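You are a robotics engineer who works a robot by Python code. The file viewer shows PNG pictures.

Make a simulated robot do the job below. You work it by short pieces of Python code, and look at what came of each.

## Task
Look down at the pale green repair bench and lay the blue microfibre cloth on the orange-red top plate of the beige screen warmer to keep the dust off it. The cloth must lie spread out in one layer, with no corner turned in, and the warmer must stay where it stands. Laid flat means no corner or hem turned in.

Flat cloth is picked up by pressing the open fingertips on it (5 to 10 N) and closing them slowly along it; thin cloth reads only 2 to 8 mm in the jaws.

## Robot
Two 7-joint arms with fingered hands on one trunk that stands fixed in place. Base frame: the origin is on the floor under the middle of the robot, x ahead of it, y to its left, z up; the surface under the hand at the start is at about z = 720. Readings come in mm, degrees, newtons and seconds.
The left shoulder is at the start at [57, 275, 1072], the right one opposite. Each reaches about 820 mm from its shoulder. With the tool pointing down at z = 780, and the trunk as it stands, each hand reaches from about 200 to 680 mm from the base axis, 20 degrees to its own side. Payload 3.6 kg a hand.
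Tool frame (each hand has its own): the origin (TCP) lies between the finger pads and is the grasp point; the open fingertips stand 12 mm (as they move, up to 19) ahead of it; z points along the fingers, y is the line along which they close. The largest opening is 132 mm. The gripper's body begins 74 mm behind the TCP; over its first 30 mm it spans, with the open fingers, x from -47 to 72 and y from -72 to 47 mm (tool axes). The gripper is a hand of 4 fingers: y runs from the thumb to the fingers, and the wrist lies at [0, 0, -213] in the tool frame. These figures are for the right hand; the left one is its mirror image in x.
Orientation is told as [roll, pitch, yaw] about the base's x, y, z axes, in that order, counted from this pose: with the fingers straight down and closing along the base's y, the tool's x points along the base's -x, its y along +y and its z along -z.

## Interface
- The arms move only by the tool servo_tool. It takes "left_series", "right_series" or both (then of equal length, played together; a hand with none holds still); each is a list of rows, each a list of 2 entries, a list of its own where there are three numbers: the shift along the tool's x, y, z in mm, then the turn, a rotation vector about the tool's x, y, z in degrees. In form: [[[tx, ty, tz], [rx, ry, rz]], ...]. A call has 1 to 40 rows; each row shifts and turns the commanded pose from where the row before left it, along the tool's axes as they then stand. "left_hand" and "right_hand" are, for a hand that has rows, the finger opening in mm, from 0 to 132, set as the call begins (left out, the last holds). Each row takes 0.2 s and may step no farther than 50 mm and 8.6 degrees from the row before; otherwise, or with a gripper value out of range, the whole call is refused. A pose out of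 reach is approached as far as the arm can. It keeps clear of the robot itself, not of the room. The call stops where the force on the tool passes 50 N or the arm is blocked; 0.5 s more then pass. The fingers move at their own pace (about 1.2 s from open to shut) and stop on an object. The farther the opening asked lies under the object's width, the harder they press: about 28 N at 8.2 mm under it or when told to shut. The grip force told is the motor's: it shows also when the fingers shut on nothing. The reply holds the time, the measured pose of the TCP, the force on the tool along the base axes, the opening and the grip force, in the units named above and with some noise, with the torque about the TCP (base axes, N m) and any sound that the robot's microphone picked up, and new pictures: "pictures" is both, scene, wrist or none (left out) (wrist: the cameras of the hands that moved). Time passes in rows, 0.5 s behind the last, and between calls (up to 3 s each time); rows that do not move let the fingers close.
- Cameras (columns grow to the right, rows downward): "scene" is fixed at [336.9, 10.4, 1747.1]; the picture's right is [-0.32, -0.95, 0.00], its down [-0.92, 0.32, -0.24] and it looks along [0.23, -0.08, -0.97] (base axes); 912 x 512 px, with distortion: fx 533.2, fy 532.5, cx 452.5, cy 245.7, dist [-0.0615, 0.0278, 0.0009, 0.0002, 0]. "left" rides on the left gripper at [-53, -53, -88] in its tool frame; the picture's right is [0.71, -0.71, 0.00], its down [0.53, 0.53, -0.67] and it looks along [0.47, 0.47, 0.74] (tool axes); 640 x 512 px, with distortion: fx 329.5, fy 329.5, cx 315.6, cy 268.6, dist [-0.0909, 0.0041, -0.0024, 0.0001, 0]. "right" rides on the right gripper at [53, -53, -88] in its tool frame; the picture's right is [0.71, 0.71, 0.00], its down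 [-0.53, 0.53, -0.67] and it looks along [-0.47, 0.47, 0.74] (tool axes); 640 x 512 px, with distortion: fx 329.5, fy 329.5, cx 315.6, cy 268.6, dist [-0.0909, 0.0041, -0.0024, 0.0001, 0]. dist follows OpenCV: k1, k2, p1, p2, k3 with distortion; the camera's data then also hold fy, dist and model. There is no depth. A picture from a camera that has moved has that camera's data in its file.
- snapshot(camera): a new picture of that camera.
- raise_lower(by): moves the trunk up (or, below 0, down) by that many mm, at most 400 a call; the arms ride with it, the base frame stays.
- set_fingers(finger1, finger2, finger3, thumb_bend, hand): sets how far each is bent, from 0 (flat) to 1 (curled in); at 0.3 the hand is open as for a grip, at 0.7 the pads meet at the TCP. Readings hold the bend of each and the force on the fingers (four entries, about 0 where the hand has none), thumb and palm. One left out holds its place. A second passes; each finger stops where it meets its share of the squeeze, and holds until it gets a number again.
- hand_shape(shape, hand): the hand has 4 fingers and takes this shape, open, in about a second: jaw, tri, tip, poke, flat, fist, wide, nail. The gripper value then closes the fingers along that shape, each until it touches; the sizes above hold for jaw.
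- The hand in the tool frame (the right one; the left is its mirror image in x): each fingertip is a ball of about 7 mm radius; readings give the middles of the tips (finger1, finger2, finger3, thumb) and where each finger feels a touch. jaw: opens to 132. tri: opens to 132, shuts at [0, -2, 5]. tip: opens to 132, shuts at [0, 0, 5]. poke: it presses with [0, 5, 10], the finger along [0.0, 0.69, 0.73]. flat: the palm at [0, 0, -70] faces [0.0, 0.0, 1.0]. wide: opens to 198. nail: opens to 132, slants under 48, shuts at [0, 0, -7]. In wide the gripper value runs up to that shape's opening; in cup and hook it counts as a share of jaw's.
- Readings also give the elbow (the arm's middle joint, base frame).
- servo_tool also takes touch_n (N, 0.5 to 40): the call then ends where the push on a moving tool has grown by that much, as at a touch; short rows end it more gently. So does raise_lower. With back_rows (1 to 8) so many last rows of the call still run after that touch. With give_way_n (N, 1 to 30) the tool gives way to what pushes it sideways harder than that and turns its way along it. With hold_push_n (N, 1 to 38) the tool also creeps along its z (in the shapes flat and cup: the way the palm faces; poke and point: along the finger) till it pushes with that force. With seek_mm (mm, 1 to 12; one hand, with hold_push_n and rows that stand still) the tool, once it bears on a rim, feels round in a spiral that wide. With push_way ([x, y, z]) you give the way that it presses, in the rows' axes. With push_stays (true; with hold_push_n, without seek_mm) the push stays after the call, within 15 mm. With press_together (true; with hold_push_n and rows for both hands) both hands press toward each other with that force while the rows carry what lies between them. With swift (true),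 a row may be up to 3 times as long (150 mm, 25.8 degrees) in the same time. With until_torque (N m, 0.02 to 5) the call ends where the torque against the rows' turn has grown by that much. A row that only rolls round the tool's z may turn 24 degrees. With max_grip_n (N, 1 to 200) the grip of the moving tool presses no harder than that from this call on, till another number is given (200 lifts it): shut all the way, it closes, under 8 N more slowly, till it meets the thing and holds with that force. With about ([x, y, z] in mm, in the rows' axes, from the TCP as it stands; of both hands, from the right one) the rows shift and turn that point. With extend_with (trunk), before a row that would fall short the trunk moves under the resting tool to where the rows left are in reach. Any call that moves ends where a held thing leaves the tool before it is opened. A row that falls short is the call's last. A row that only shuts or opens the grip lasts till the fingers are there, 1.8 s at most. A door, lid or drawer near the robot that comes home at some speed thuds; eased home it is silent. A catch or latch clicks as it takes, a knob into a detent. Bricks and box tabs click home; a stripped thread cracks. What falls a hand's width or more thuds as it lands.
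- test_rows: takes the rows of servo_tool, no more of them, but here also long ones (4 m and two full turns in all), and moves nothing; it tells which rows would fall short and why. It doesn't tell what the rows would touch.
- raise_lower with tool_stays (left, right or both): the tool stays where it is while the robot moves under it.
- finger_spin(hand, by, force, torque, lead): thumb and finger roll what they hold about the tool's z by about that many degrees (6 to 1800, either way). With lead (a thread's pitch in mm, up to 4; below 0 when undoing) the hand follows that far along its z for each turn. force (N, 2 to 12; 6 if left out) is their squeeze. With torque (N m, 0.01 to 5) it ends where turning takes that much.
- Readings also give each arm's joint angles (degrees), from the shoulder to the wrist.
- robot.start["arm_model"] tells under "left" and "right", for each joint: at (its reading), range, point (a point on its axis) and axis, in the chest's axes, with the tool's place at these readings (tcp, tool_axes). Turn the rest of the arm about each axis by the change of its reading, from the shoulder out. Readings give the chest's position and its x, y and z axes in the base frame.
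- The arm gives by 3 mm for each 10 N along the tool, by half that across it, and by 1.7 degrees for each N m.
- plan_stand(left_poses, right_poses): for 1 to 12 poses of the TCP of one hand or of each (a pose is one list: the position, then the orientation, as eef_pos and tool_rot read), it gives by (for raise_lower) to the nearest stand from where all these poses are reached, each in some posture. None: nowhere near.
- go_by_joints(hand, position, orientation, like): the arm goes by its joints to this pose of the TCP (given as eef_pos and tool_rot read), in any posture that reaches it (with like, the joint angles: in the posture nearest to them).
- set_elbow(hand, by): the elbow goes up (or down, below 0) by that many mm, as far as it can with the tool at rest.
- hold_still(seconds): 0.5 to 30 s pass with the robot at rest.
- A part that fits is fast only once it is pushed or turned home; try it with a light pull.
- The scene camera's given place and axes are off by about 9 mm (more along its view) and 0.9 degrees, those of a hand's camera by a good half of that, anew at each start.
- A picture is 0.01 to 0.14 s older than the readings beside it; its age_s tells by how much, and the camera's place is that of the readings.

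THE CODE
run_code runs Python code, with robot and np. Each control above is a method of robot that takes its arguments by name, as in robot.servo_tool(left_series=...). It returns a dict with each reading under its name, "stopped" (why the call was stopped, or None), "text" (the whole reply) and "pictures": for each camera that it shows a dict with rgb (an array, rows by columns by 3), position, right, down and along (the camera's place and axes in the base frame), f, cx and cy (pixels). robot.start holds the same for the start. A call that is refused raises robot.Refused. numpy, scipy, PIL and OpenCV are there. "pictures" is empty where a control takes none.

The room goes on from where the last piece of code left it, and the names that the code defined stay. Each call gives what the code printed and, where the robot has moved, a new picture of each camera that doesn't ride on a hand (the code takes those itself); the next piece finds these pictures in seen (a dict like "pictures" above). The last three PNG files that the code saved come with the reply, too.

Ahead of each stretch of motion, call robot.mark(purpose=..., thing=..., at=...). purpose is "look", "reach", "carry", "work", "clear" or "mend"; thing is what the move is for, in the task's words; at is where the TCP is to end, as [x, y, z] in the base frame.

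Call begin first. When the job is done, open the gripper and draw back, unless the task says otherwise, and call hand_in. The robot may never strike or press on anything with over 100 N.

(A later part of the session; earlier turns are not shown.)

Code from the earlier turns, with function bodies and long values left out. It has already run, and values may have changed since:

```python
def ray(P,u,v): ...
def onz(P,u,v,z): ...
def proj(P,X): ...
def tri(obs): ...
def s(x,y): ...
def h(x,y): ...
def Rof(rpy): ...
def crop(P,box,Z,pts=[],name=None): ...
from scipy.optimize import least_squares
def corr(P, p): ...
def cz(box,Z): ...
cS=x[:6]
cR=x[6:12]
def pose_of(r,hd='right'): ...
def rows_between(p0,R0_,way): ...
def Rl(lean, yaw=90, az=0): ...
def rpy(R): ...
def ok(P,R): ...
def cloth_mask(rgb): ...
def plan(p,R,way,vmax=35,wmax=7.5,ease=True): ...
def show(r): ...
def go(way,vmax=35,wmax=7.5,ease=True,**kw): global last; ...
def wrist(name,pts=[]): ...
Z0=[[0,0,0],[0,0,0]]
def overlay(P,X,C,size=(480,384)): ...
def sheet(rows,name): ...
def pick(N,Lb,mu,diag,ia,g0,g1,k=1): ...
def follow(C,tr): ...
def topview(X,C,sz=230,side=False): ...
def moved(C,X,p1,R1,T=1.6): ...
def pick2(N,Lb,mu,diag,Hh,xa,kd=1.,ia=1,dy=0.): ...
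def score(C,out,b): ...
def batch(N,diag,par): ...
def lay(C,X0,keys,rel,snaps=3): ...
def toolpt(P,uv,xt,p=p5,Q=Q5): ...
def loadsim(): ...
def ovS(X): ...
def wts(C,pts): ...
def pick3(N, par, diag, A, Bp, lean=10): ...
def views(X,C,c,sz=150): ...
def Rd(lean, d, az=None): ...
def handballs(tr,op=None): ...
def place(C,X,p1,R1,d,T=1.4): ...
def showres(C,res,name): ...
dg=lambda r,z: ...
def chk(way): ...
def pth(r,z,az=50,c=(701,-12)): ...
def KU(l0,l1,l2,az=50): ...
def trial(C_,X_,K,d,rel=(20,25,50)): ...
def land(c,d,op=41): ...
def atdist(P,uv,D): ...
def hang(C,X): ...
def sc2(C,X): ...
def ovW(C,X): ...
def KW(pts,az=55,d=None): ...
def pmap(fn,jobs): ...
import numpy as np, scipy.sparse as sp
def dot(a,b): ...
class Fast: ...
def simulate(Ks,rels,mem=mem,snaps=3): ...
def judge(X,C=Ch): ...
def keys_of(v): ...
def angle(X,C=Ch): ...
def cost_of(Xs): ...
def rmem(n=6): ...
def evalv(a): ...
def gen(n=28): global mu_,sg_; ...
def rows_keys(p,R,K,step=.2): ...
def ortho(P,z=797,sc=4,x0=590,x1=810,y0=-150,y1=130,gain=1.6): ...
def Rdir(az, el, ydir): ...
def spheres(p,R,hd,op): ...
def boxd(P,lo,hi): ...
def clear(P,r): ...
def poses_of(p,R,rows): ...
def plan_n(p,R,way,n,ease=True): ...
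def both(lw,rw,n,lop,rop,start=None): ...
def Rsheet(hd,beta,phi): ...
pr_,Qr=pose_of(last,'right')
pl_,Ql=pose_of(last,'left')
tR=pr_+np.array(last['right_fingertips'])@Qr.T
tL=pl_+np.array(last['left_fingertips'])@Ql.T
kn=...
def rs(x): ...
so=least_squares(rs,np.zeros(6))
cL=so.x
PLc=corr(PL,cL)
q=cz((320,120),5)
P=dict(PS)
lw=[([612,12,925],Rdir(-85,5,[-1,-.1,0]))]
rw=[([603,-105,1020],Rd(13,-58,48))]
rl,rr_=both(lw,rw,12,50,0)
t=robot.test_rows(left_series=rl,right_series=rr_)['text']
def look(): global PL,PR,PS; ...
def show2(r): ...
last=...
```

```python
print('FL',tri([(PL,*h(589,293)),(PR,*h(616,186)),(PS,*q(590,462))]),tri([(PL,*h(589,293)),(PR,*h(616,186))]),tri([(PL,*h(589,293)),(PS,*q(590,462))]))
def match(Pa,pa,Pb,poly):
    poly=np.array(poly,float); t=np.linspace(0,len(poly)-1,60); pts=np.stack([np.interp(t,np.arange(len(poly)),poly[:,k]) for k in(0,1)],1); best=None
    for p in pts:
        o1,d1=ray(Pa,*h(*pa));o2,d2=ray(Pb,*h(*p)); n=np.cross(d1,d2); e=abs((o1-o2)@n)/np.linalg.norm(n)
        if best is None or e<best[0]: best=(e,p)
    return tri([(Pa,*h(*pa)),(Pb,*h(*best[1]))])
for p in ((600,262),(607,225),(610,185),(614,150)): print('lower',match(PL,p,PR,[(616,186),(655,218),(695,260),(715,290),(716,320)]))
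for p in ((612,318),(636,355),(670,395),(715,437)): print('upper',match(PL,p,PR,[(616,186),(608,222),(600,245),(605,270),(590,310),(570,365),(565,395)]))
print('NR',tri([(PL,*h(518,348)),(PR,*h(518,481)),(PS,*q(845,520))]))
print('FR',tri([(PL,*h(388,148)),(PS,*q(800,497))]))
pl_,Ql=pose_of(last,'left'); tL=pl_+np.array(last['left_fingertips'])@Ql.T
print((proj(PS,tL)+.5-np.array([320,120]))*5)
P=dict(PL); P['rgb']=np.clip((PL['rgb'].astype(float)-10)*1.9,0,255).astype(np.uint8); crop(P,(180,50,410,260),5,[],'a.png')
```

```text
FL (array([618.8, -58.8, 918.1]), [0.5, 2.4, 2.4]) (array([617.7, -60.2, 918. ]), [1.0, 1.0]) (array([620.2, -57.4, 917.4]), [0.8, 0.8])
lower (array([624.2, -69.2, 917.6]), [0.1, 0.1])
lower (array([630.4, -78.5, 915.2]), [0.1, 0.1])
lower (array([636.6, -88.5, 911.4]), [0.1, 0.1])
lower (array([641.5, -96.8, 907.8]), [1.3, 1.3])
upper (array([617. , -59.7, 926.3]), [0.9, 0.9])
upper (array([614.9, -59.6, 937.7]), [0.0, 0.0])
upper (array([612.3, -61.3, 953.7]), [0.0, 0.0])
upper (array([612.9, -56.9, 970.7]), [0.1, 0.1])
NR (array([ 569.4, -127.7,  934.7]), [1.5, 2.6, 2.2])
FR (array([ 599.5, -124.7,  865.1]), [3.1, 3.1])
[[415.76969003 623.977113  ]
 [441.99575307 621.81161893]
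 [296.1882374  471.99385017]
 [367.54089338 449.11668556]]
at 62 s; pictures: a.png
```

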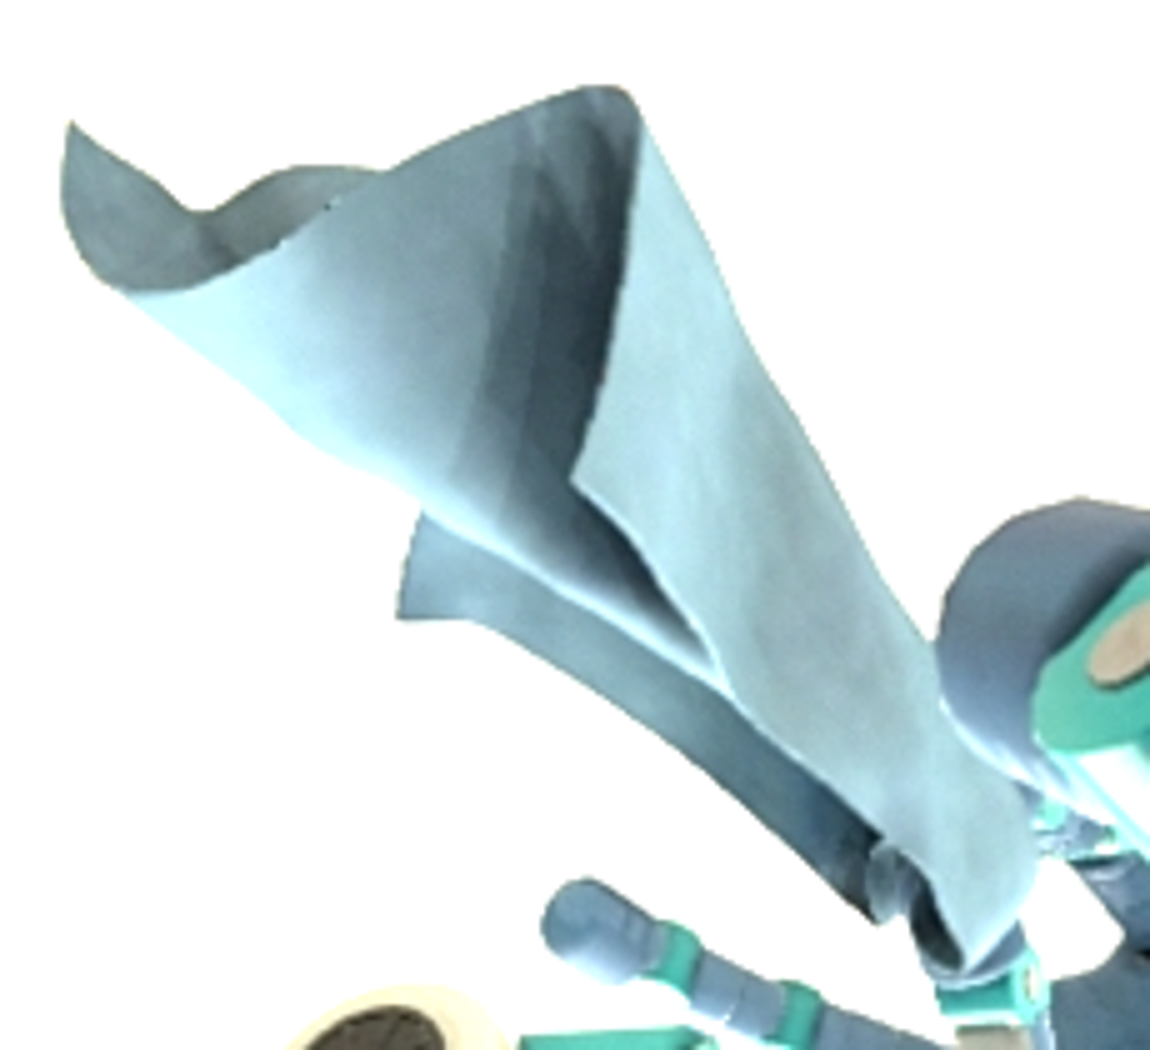

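```python
RL=Rdir(-80,6,[-1,-.2,-.1]); gp=np.array([623.8,-72,930.5]); tcp=gp-5.5*RL[:,2]
lw=[(tcp-35*RL[:,2]-[2,0,0],RL),(tcp,RL)]
rl,_=both(lw,None,8,22,0)
t=robot.test_rows(left_series=rl)['text']; print(t)
if t.startswith('every'):
    last=robot.servo_tool(left_series=rl,left_hand=22); show2(last); look()
```

```text
{'L bottle': 14, 'L warmer': 27, 'L supply': 41, 'hands': 31} max step [np.float64(12.9), np.float64(2.4)]
every row is in reach
left fingertips at the last pose, as now bent (base frame): [[631.0, -65.0, 835.0], [592.0, -77.0, 928.0], [609.0, -49.0, 1025.0], [654.0, -66.0, 935.0]]
None 64.2
left [621.1, -67.3, 932.0] [-137.2, 81.8, -36.9] [0.0, 0.5, -0.2] 22.2 0.0 [[-96.1, -0.6, -9.5], [-0.6, 16.7, 4.6], [95.6, 0.4, -10.0], [-0.5, -17.8, 6.4]] [73.7, 26.5, -45.3, 67.1, -33.6, 34.4, 4.9]
right [602.5, -104.3, 1020.9] [-3.5, 12.2, -148.3] [0.8, 0.3, 0.2] 0.3 19.7 [[77.3, -0.4, 3.6], [0.1, 7.6, 7.0], [-75.2, 0.0, 4.8], [-0.2, -3.6, 4.7]] [119.0, 35.8, -69.5, 49.1, 103.8, -99.6, 101.3]
at 64 s; pictures: scene, l.png, r.png, s.png
```

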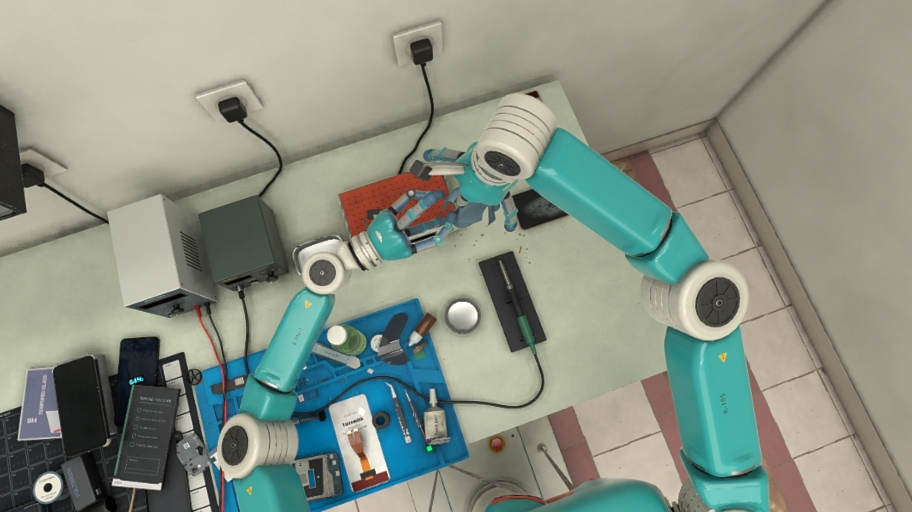

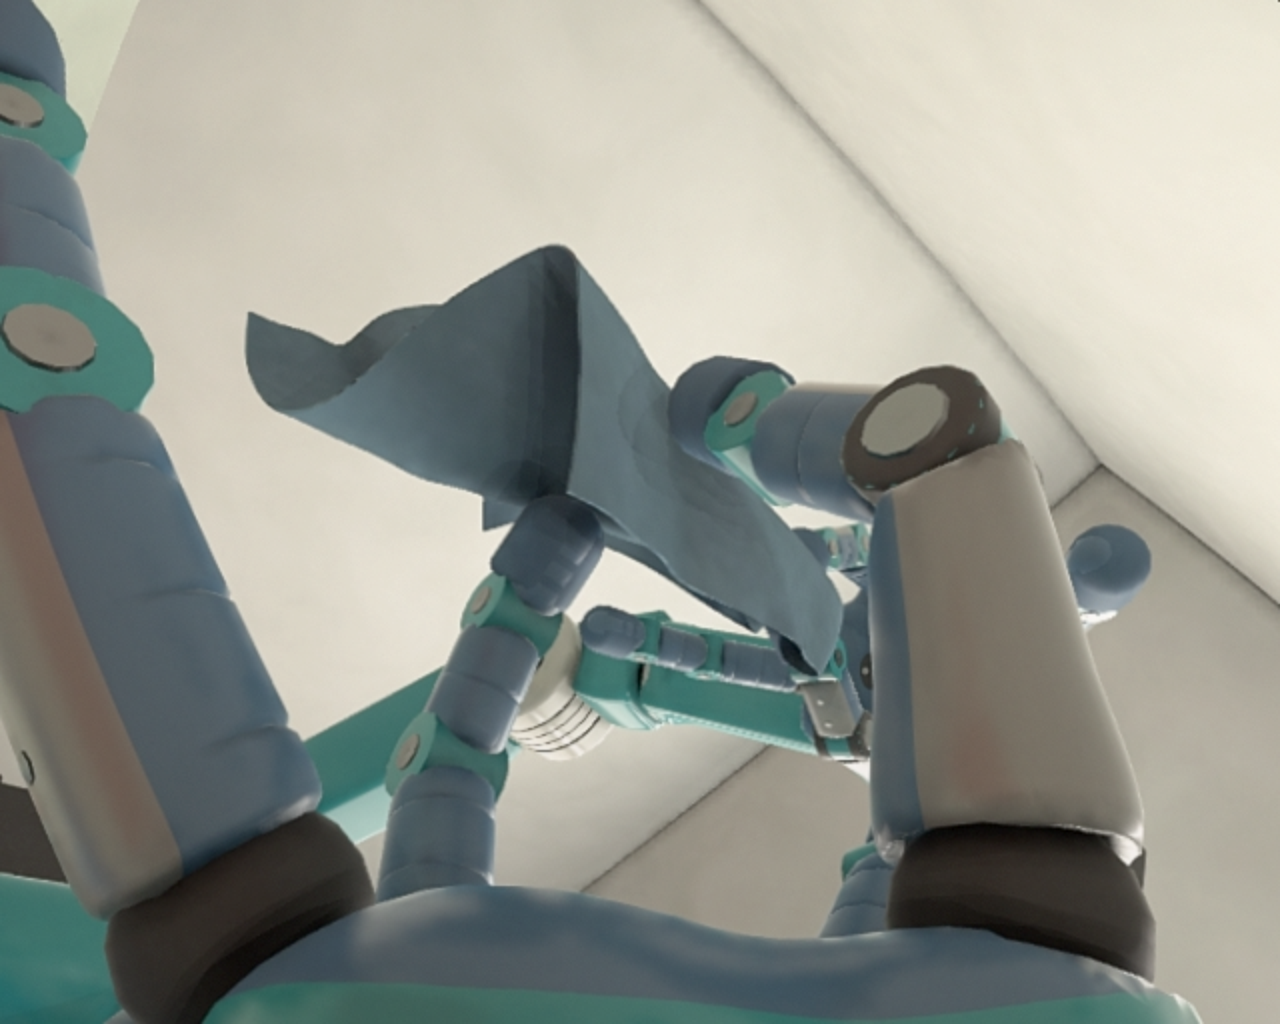

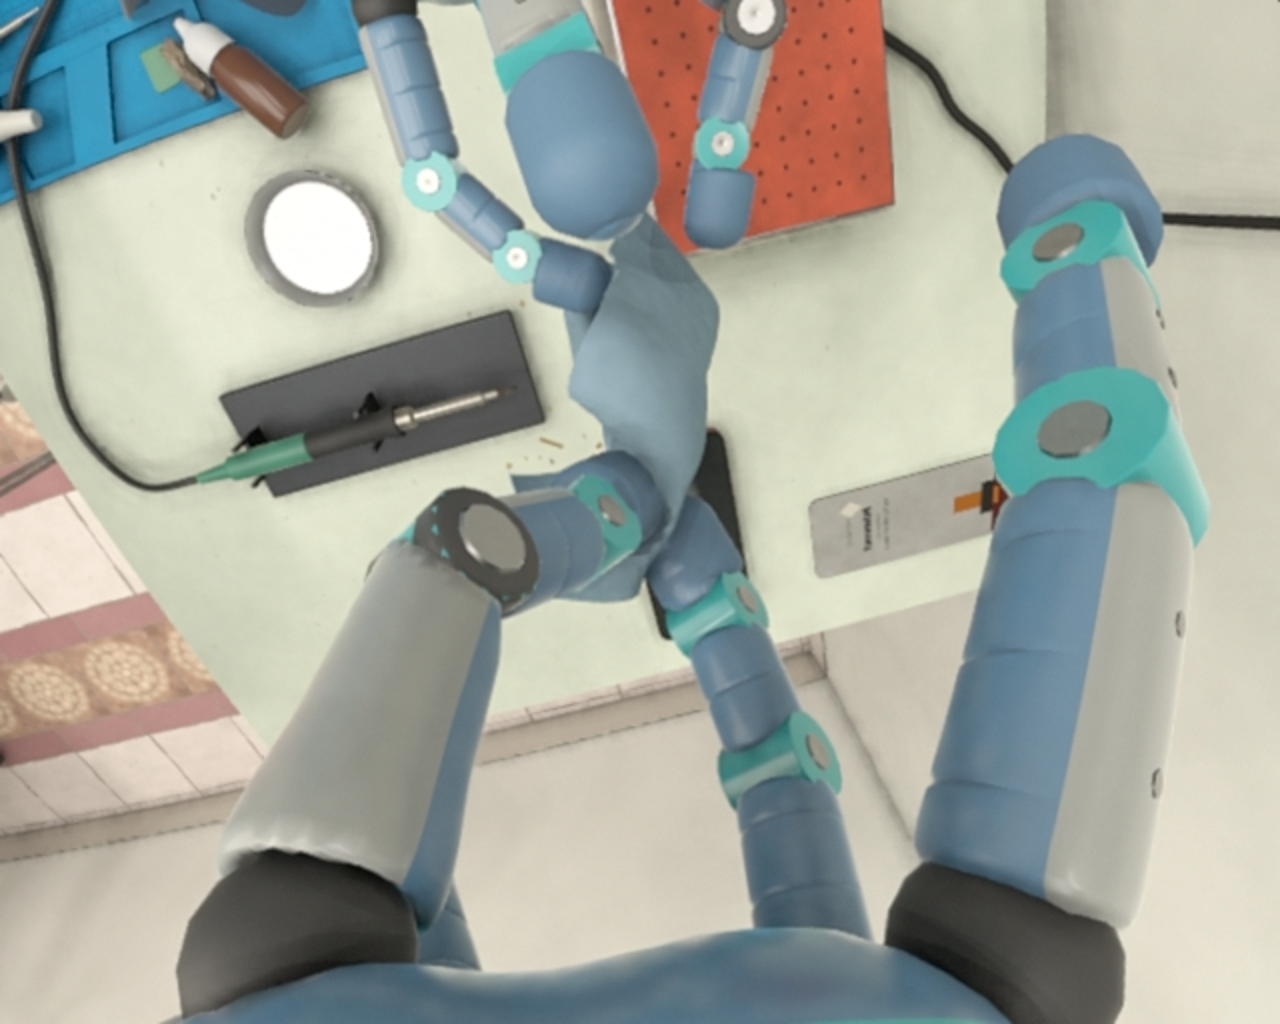

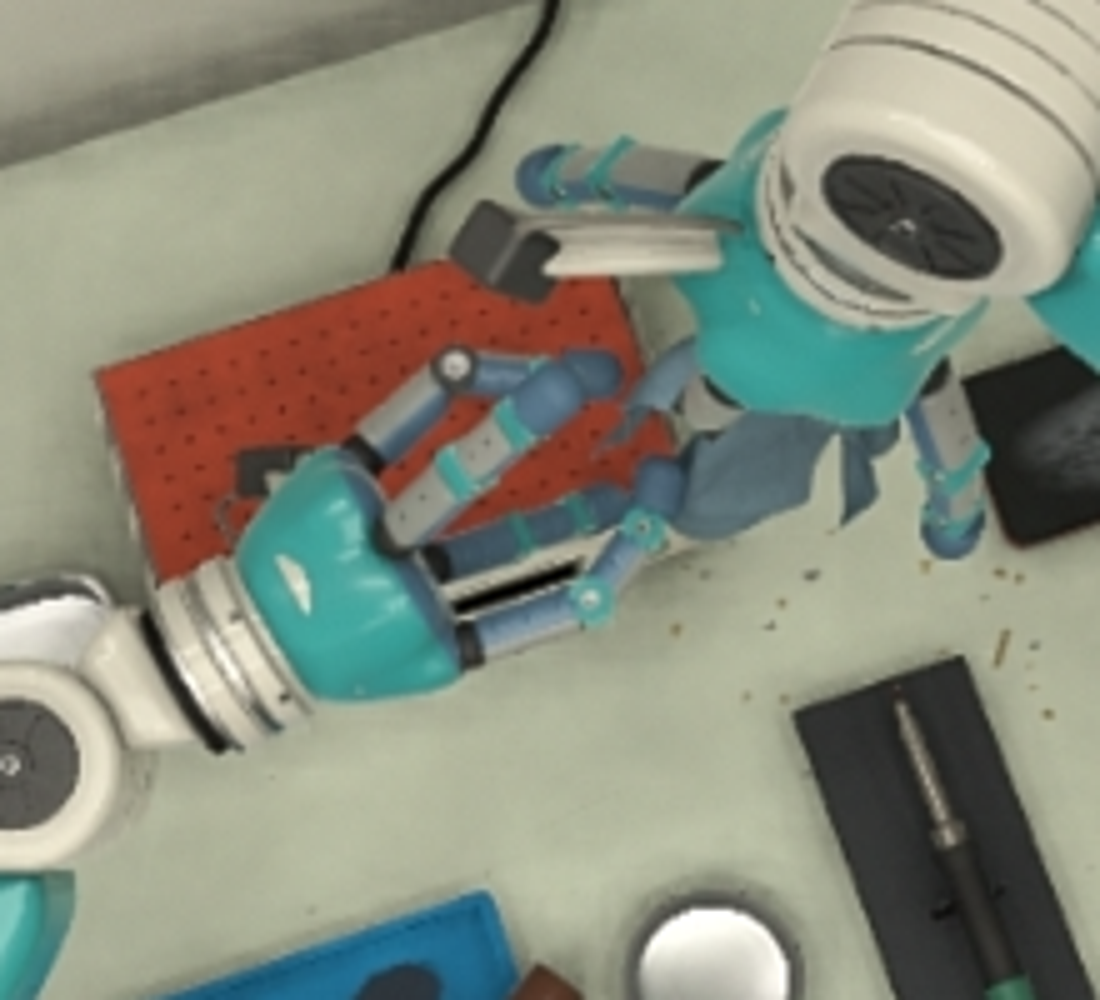

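```python
last=robot.servo_tool(left_series=[[[0,0,1.5],[0,0,0]]]+[Z0]*3,left_hand=0,max_grip_n=18); show2(last); look()
```

```text
None 65.5
left [622.3, -68.1, 930.5] [-137.3, 81.8, -36.9] [-0.5, -0.2, -0.9] 0.1 18.2 [[-93.7, -0.3, -8.6], [1.1, 6.9, 5.5], [94.8, -0.4, -8.3], [0.6, -4.5, 6.7]] [73.8, 26.4, -45.4, 67.1, -33.7, 34.3, 4.9]
right [602.5, -104.3, 1020.9] [-3.5, 12.2, -148.3] [0.0, -0.3, 0.5] 0.3 20.0 [[77.3, -0.4, 3.6], [0.1, 7.6, 7.0], [-75.2, 0.0, 4.8], [-0.2, -3.6, 4.7]] [119.0, 35.8, -69.5, 49.1, 103.8, -99.6, 101.3]
at 66 s; pictures: scene, l.png, r.png, s.png
```

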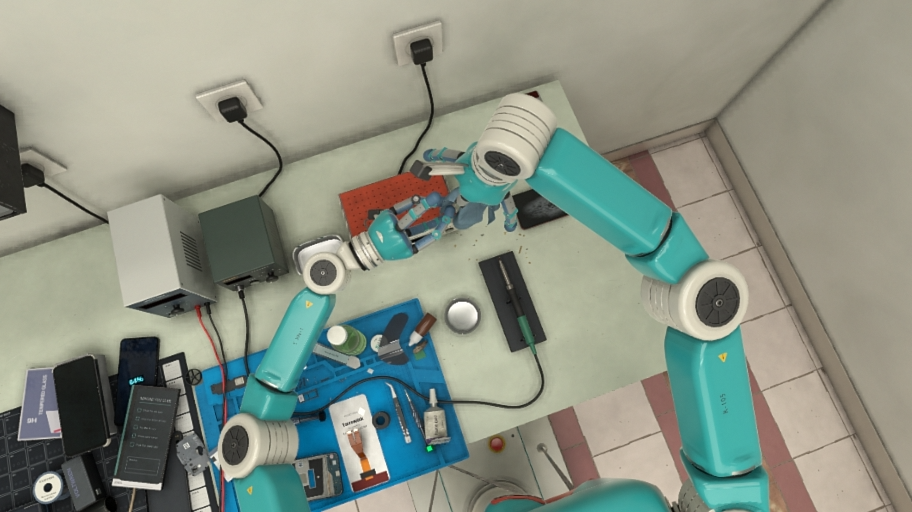

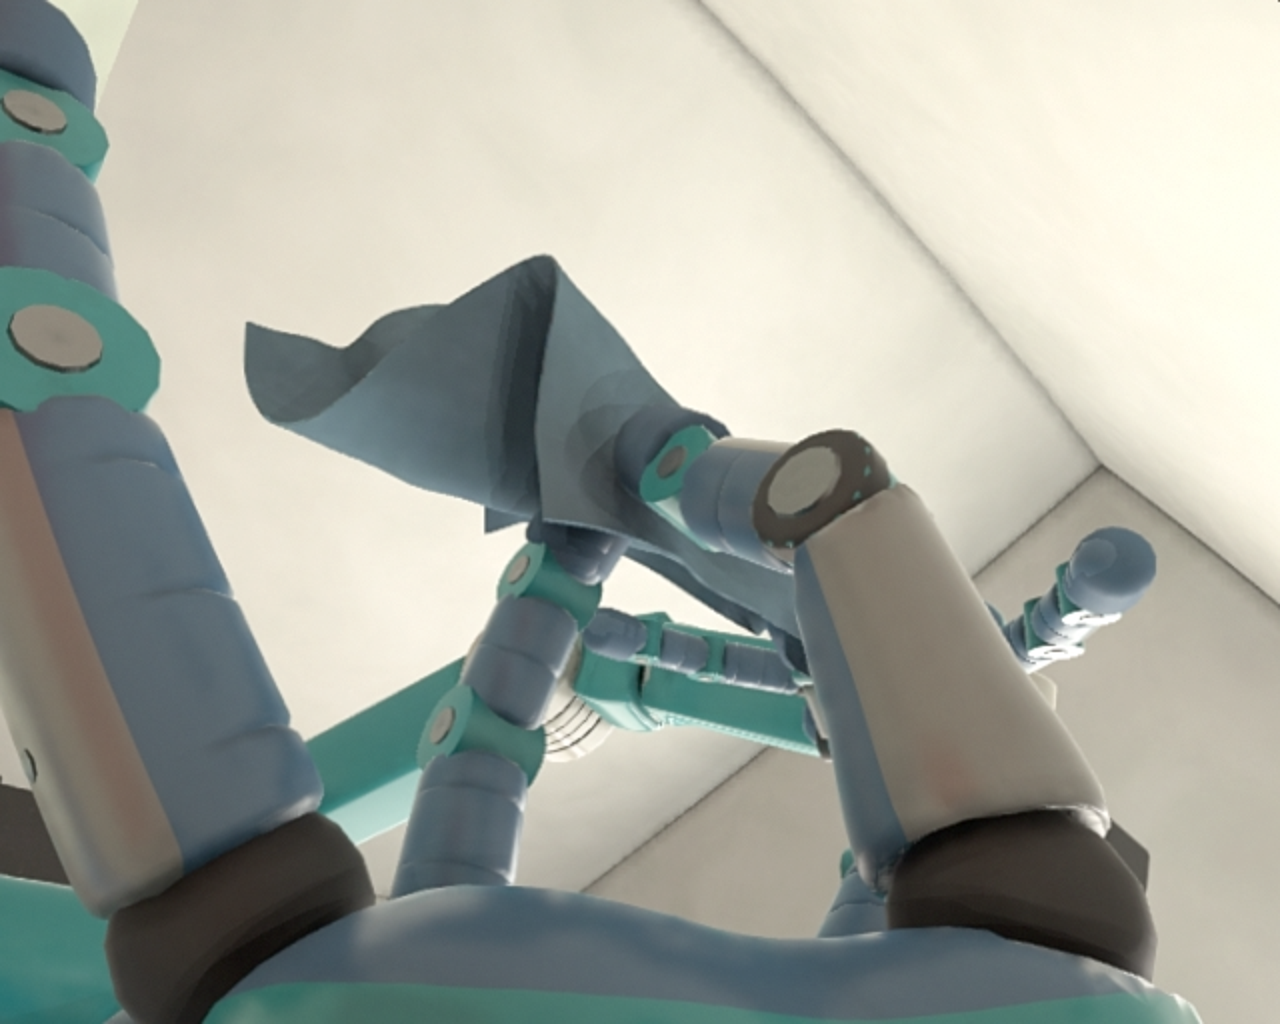

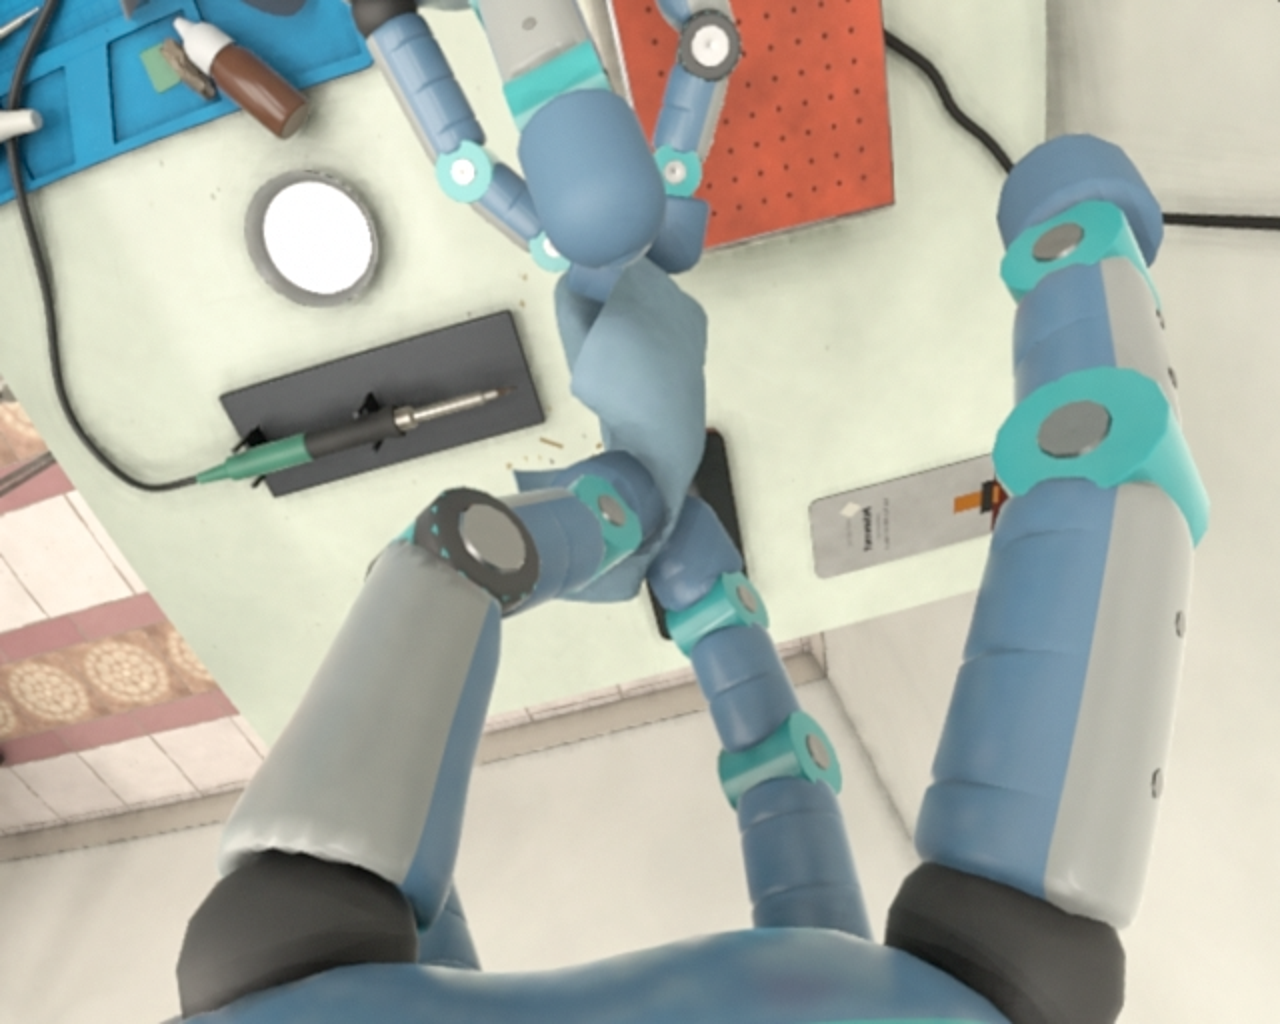

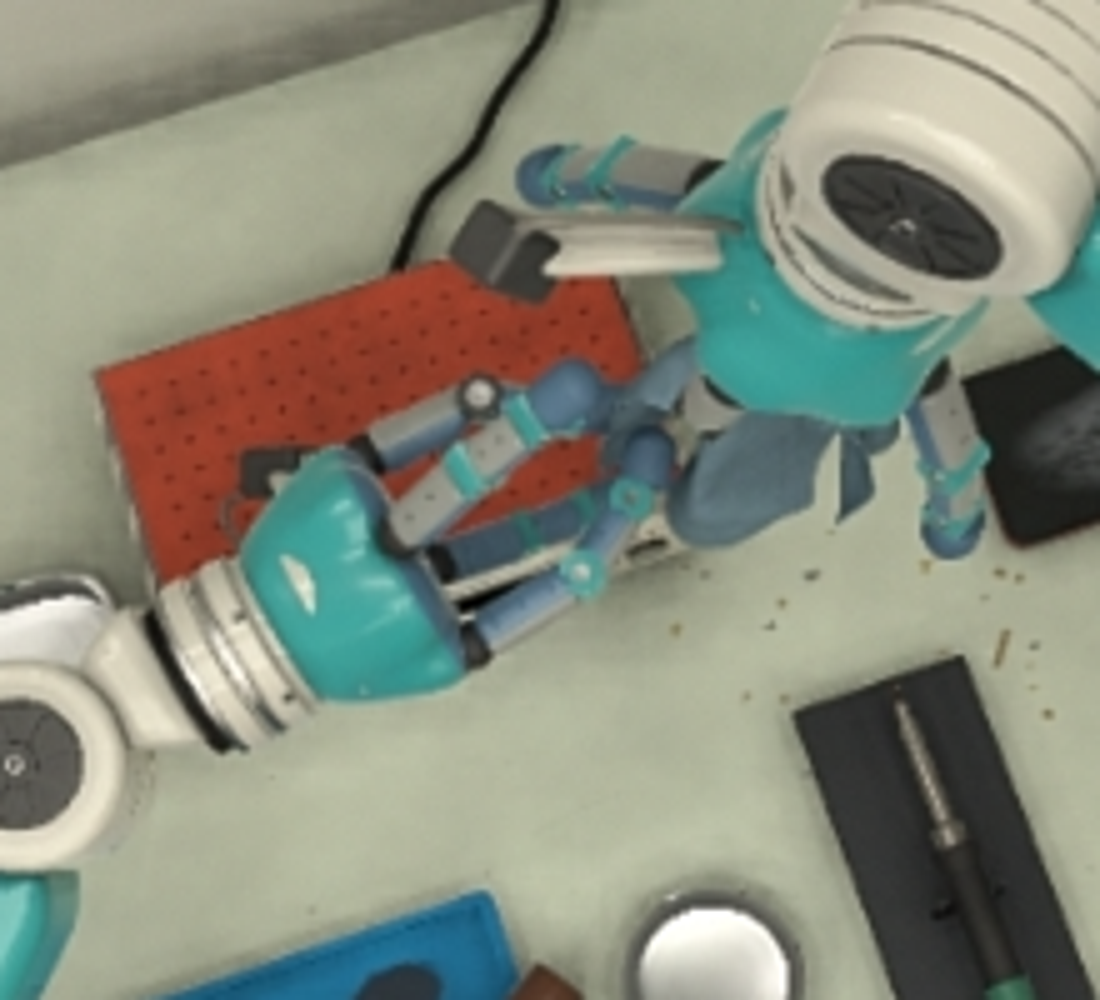

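```python
lw1=[([624,-35,965],Rdir(-83,-8,[-1,-.1,0])),([625,-8,1012],Rdir(-87,-30,[-1,0,0]))]
rw1=[([608,-110,1010],Rd(22,-45,68)),([614,-102,990],Rd(36,-28,80))]
rl,rr_=both(lw1,rw1,9,0,0)
A_=poses_of(*pose_of(last,'left'),rl); B_=poses_of(*pose_of(last,'right'),rr_)
print([round(float(np.linalg.norm(a[0]+5*a[1][:,2]-b[0]-5*b[1][:,2]))) for a,b in zip(A_,B_)], np.linalg.norm(pose_of(last,'left')[0]-pose_of(last,'right')[0]))
lw2=[([625,0,1030],Rdir(-90,-55,[-1,0,0]))]
rw2=[([610,-135,975],Rd(48,-20,82)),([605,-150,925],Rdir(82,-12,[1,-.1,0]))]
rl2,rr2=both(lw2,rw2,12,0,40,{'left':A_[-1],'right':B_[-1]})
t=robot.test_rows(left_series=rl+rl2,right_series=rr_+rr2)['text']; print(t)
```

```text
{'L bottle': 24, 'L warmer': 56, 'hands': 15} max step [np.float64(16.4), np.float64(5.3)]
[90, 86, 83, 82, 82, 84, 87, 89, 91] 99.37122319867052
{'hands': 12} max step [np.float64(12.5), np.float64(4.6)]
every row is in reach
left fingertips at the last pose, as now bent (base frame): [[624.0, 73.0, 983.0], [617.0, -3.0, 1026.0], [624.0, -70.0, 1083.0], [629.0, -3.0, 1026.0]]
right fingertips at the last pose, as now bent (base frame): [[607.0, -130.0, 1000.0], [614.0, -144.0, 924.0], [605.0, -161.0, 851.0], [603.0, -144.0, 924.0]]
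at 66 s; pictures: scene
```

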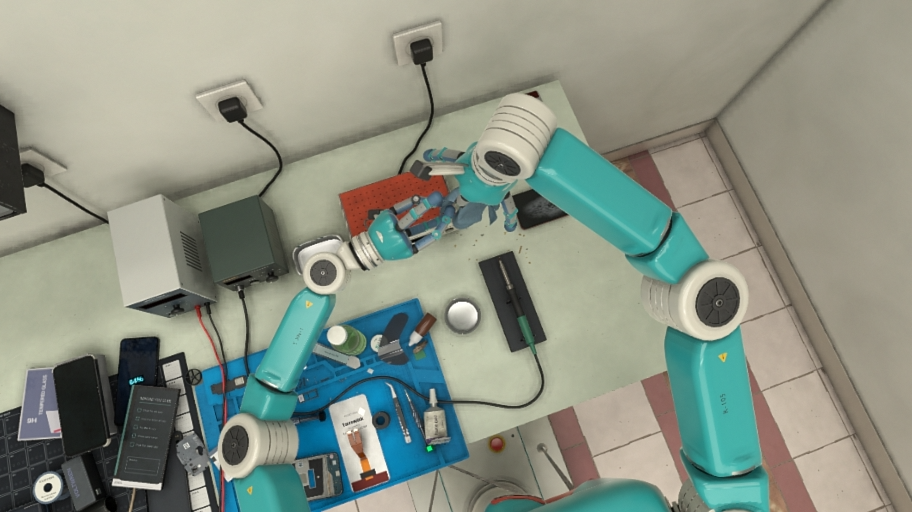

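```python
lw1=[([624,-22,965],Rdir(-83,-8,[-1,-.1,0])),([625,2,1010],Rdir(-87,-30,[-1,0,0]))]
rl,rr_=both(lw1,rw1,9,0,0)
A_=poses_of(*pose_of(last,'left'),rl); B_=poses_of(*pose_of(last,'right'),rr_)
print([round(float(np.linalg.norm(a[0]+5*a[1][:,2]-b[0]-5*b[1][:,2]))) for a,b in zip(A_,B_)])
robot.mark(purpose='work',thing='blue microfibre cloth',at=[625,2,1010])
last=robot.servo_tool(left_series=rl,right_series=rr_); show2(last); look()
```

```text
{'L bottle': 24, 'L warmer': 56, 'hands': 24} max step [np.float64(19.8), np.float64(5.3)]
[91, 90, 91, 93, 95, 97, 99, 100, 100]
None 68.2
left [623.8, 0.5, 1009.3] [-3.0, 59.7, 89.7] [0.1, 0.0, 0.6] 0.1 17.9 [[-75.3, -0.8, 3.4], [1.1, 6.9, 5.5], [75.0, 0.1, 4.3], [0.6, -4.5, 6.7]] [106.5, 38.8, -67.2, 52.4, -39.6, 65.3, 34.7]
right [614.1, -102.1, 990.7] [-12.4, 34.3, -121.7] [0.7, 0.8, -0.5] 0.3 19.8 [[77.3, -0.4, 3.6], [0.1, 7.6, 7.0], [-75.2, 0.0, 4.8], [-0.2, -3.6, 4.7]] [104.0, 44.3, -54.6, 58.8, 111.6, -86.1, 70.8]
at 68 s; pictures: scene, l.png, r.png, s.png
```

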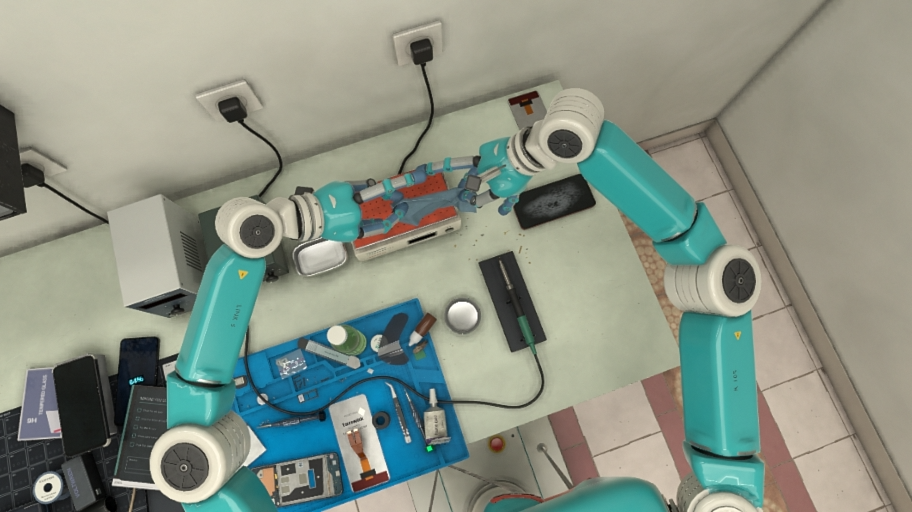

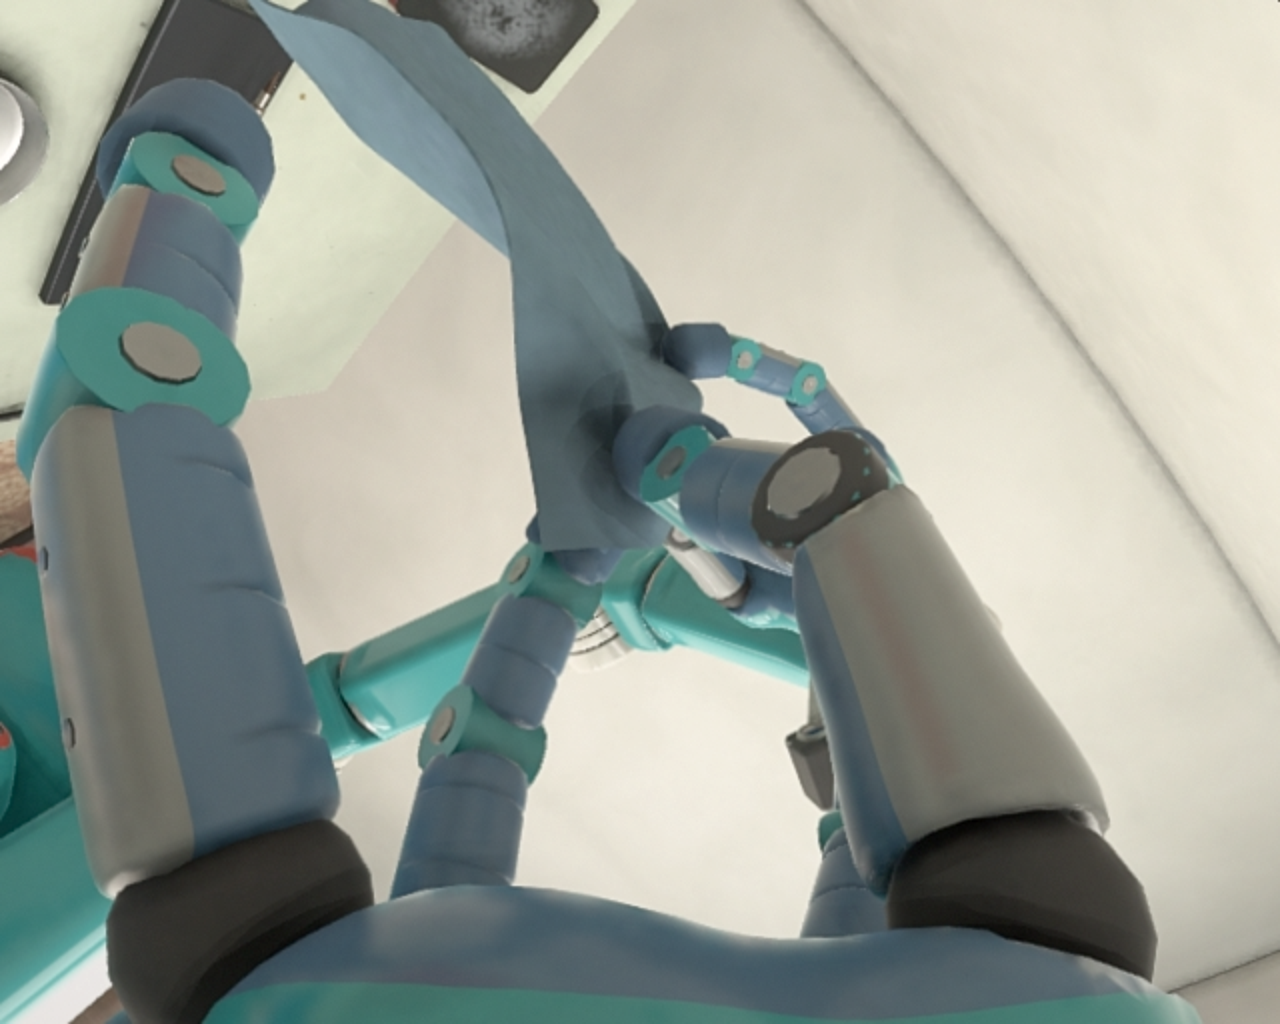

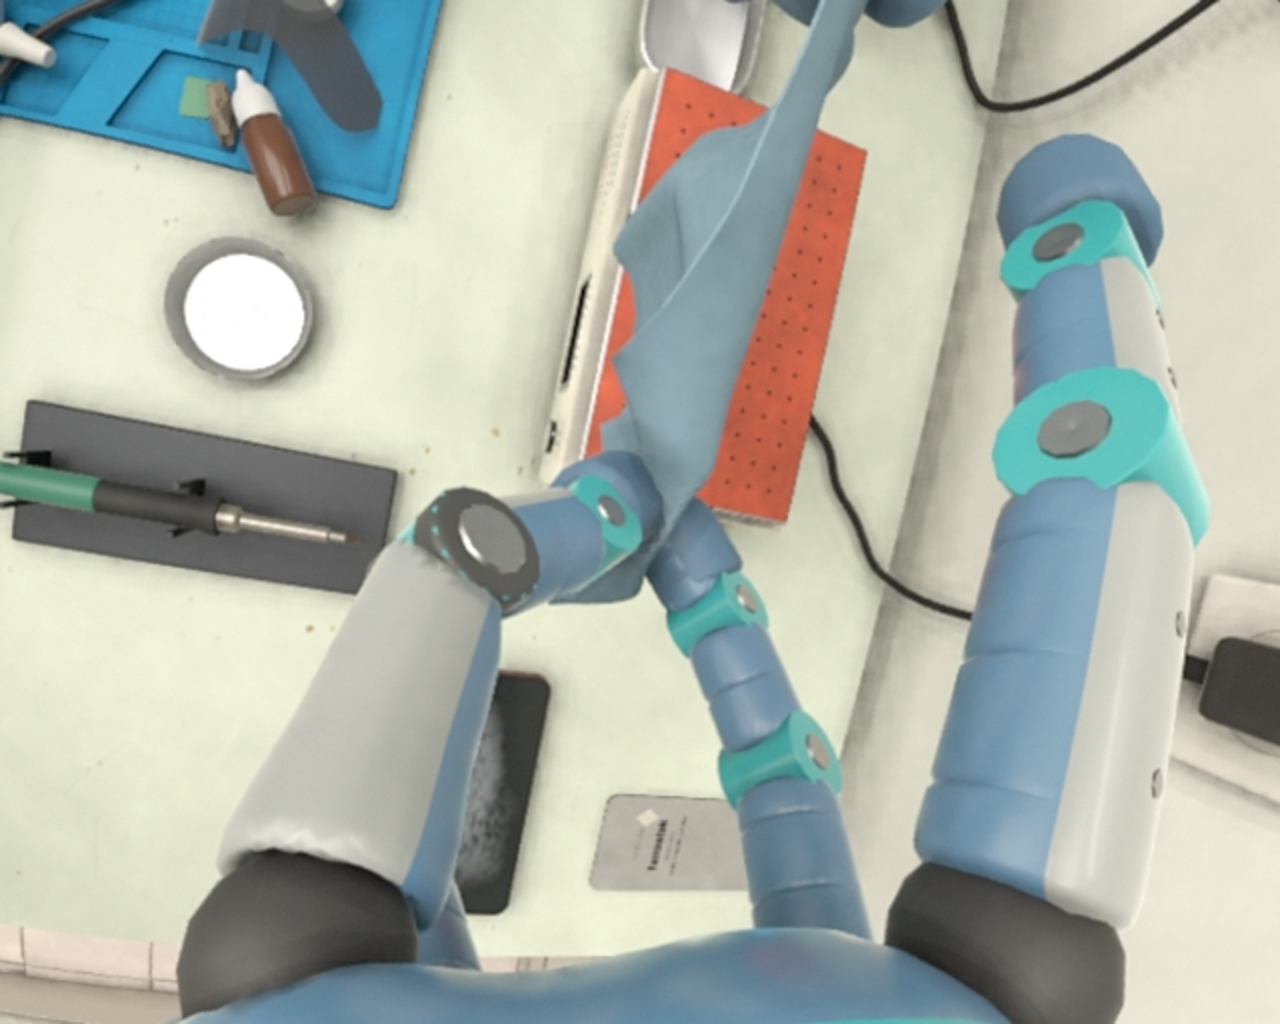

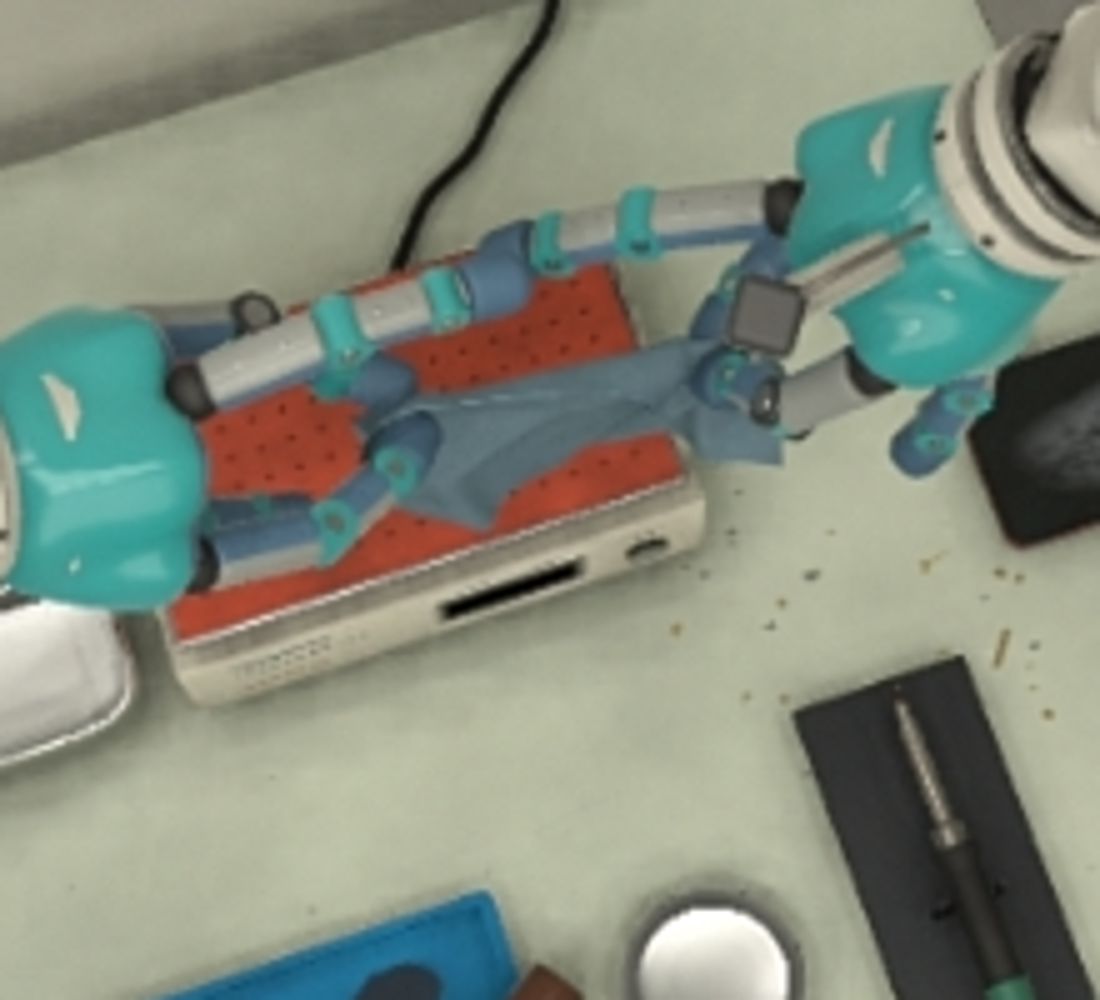

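```python
lw2=[([625,5,1030],Rdir(-90,-50,[-1,0,0]))]
rw2=[([610,-138,982],Rd(46,-22,82)),([605,-150,925],Rdir(82,-12,[1,-.1,0]))]
rl2,rr2=both(lw2,rw2,12,0,40)
robot.mark(purpose='reach',thing='second corner of the blue microfibre cloth',at=[620,-40,910])
last=robot.servo_tool(left_series=[Z0]+rl2+[Z0]*2,right_series=[Z0]+rr2+[Z0]*2,right_hand=40); show2(last); look()
```

```text
{'hands': 16} max step [np.float64(14.2), np.float64(4.5)]
None 72.3
left [623.2, 6.1, 1030.1] [-0.1, 40.9, 90.1] [-0.7, 0.3, 0.6] 0.1 17.6 [[-75.3, -0.8, 3.4], [-0.7, 6.9, 4.5], [75.0, 0.1, 4.3], [0.6, -4.5, 6.7]] [122.0, 19.8, -81.4, 11.9, -38.7, 92.8, 27.6]
right [606.4, -150.1, 924.6] [2.5, 77.5, -95.7] [0.4, 0.2, -0.2] 39.4 0.0 [[96.4, 0.5, -9.2], [-0.4, 27.3, 6.6], [-97.6, 0.5, -9.4], [-0.1, -26.9, 5.1]] [66.1, 51.2, -30.4, 76.7, 130.6, -62.2, 30.1]
at 73 s; pictures: scene, l.png, r.png, s.png
```

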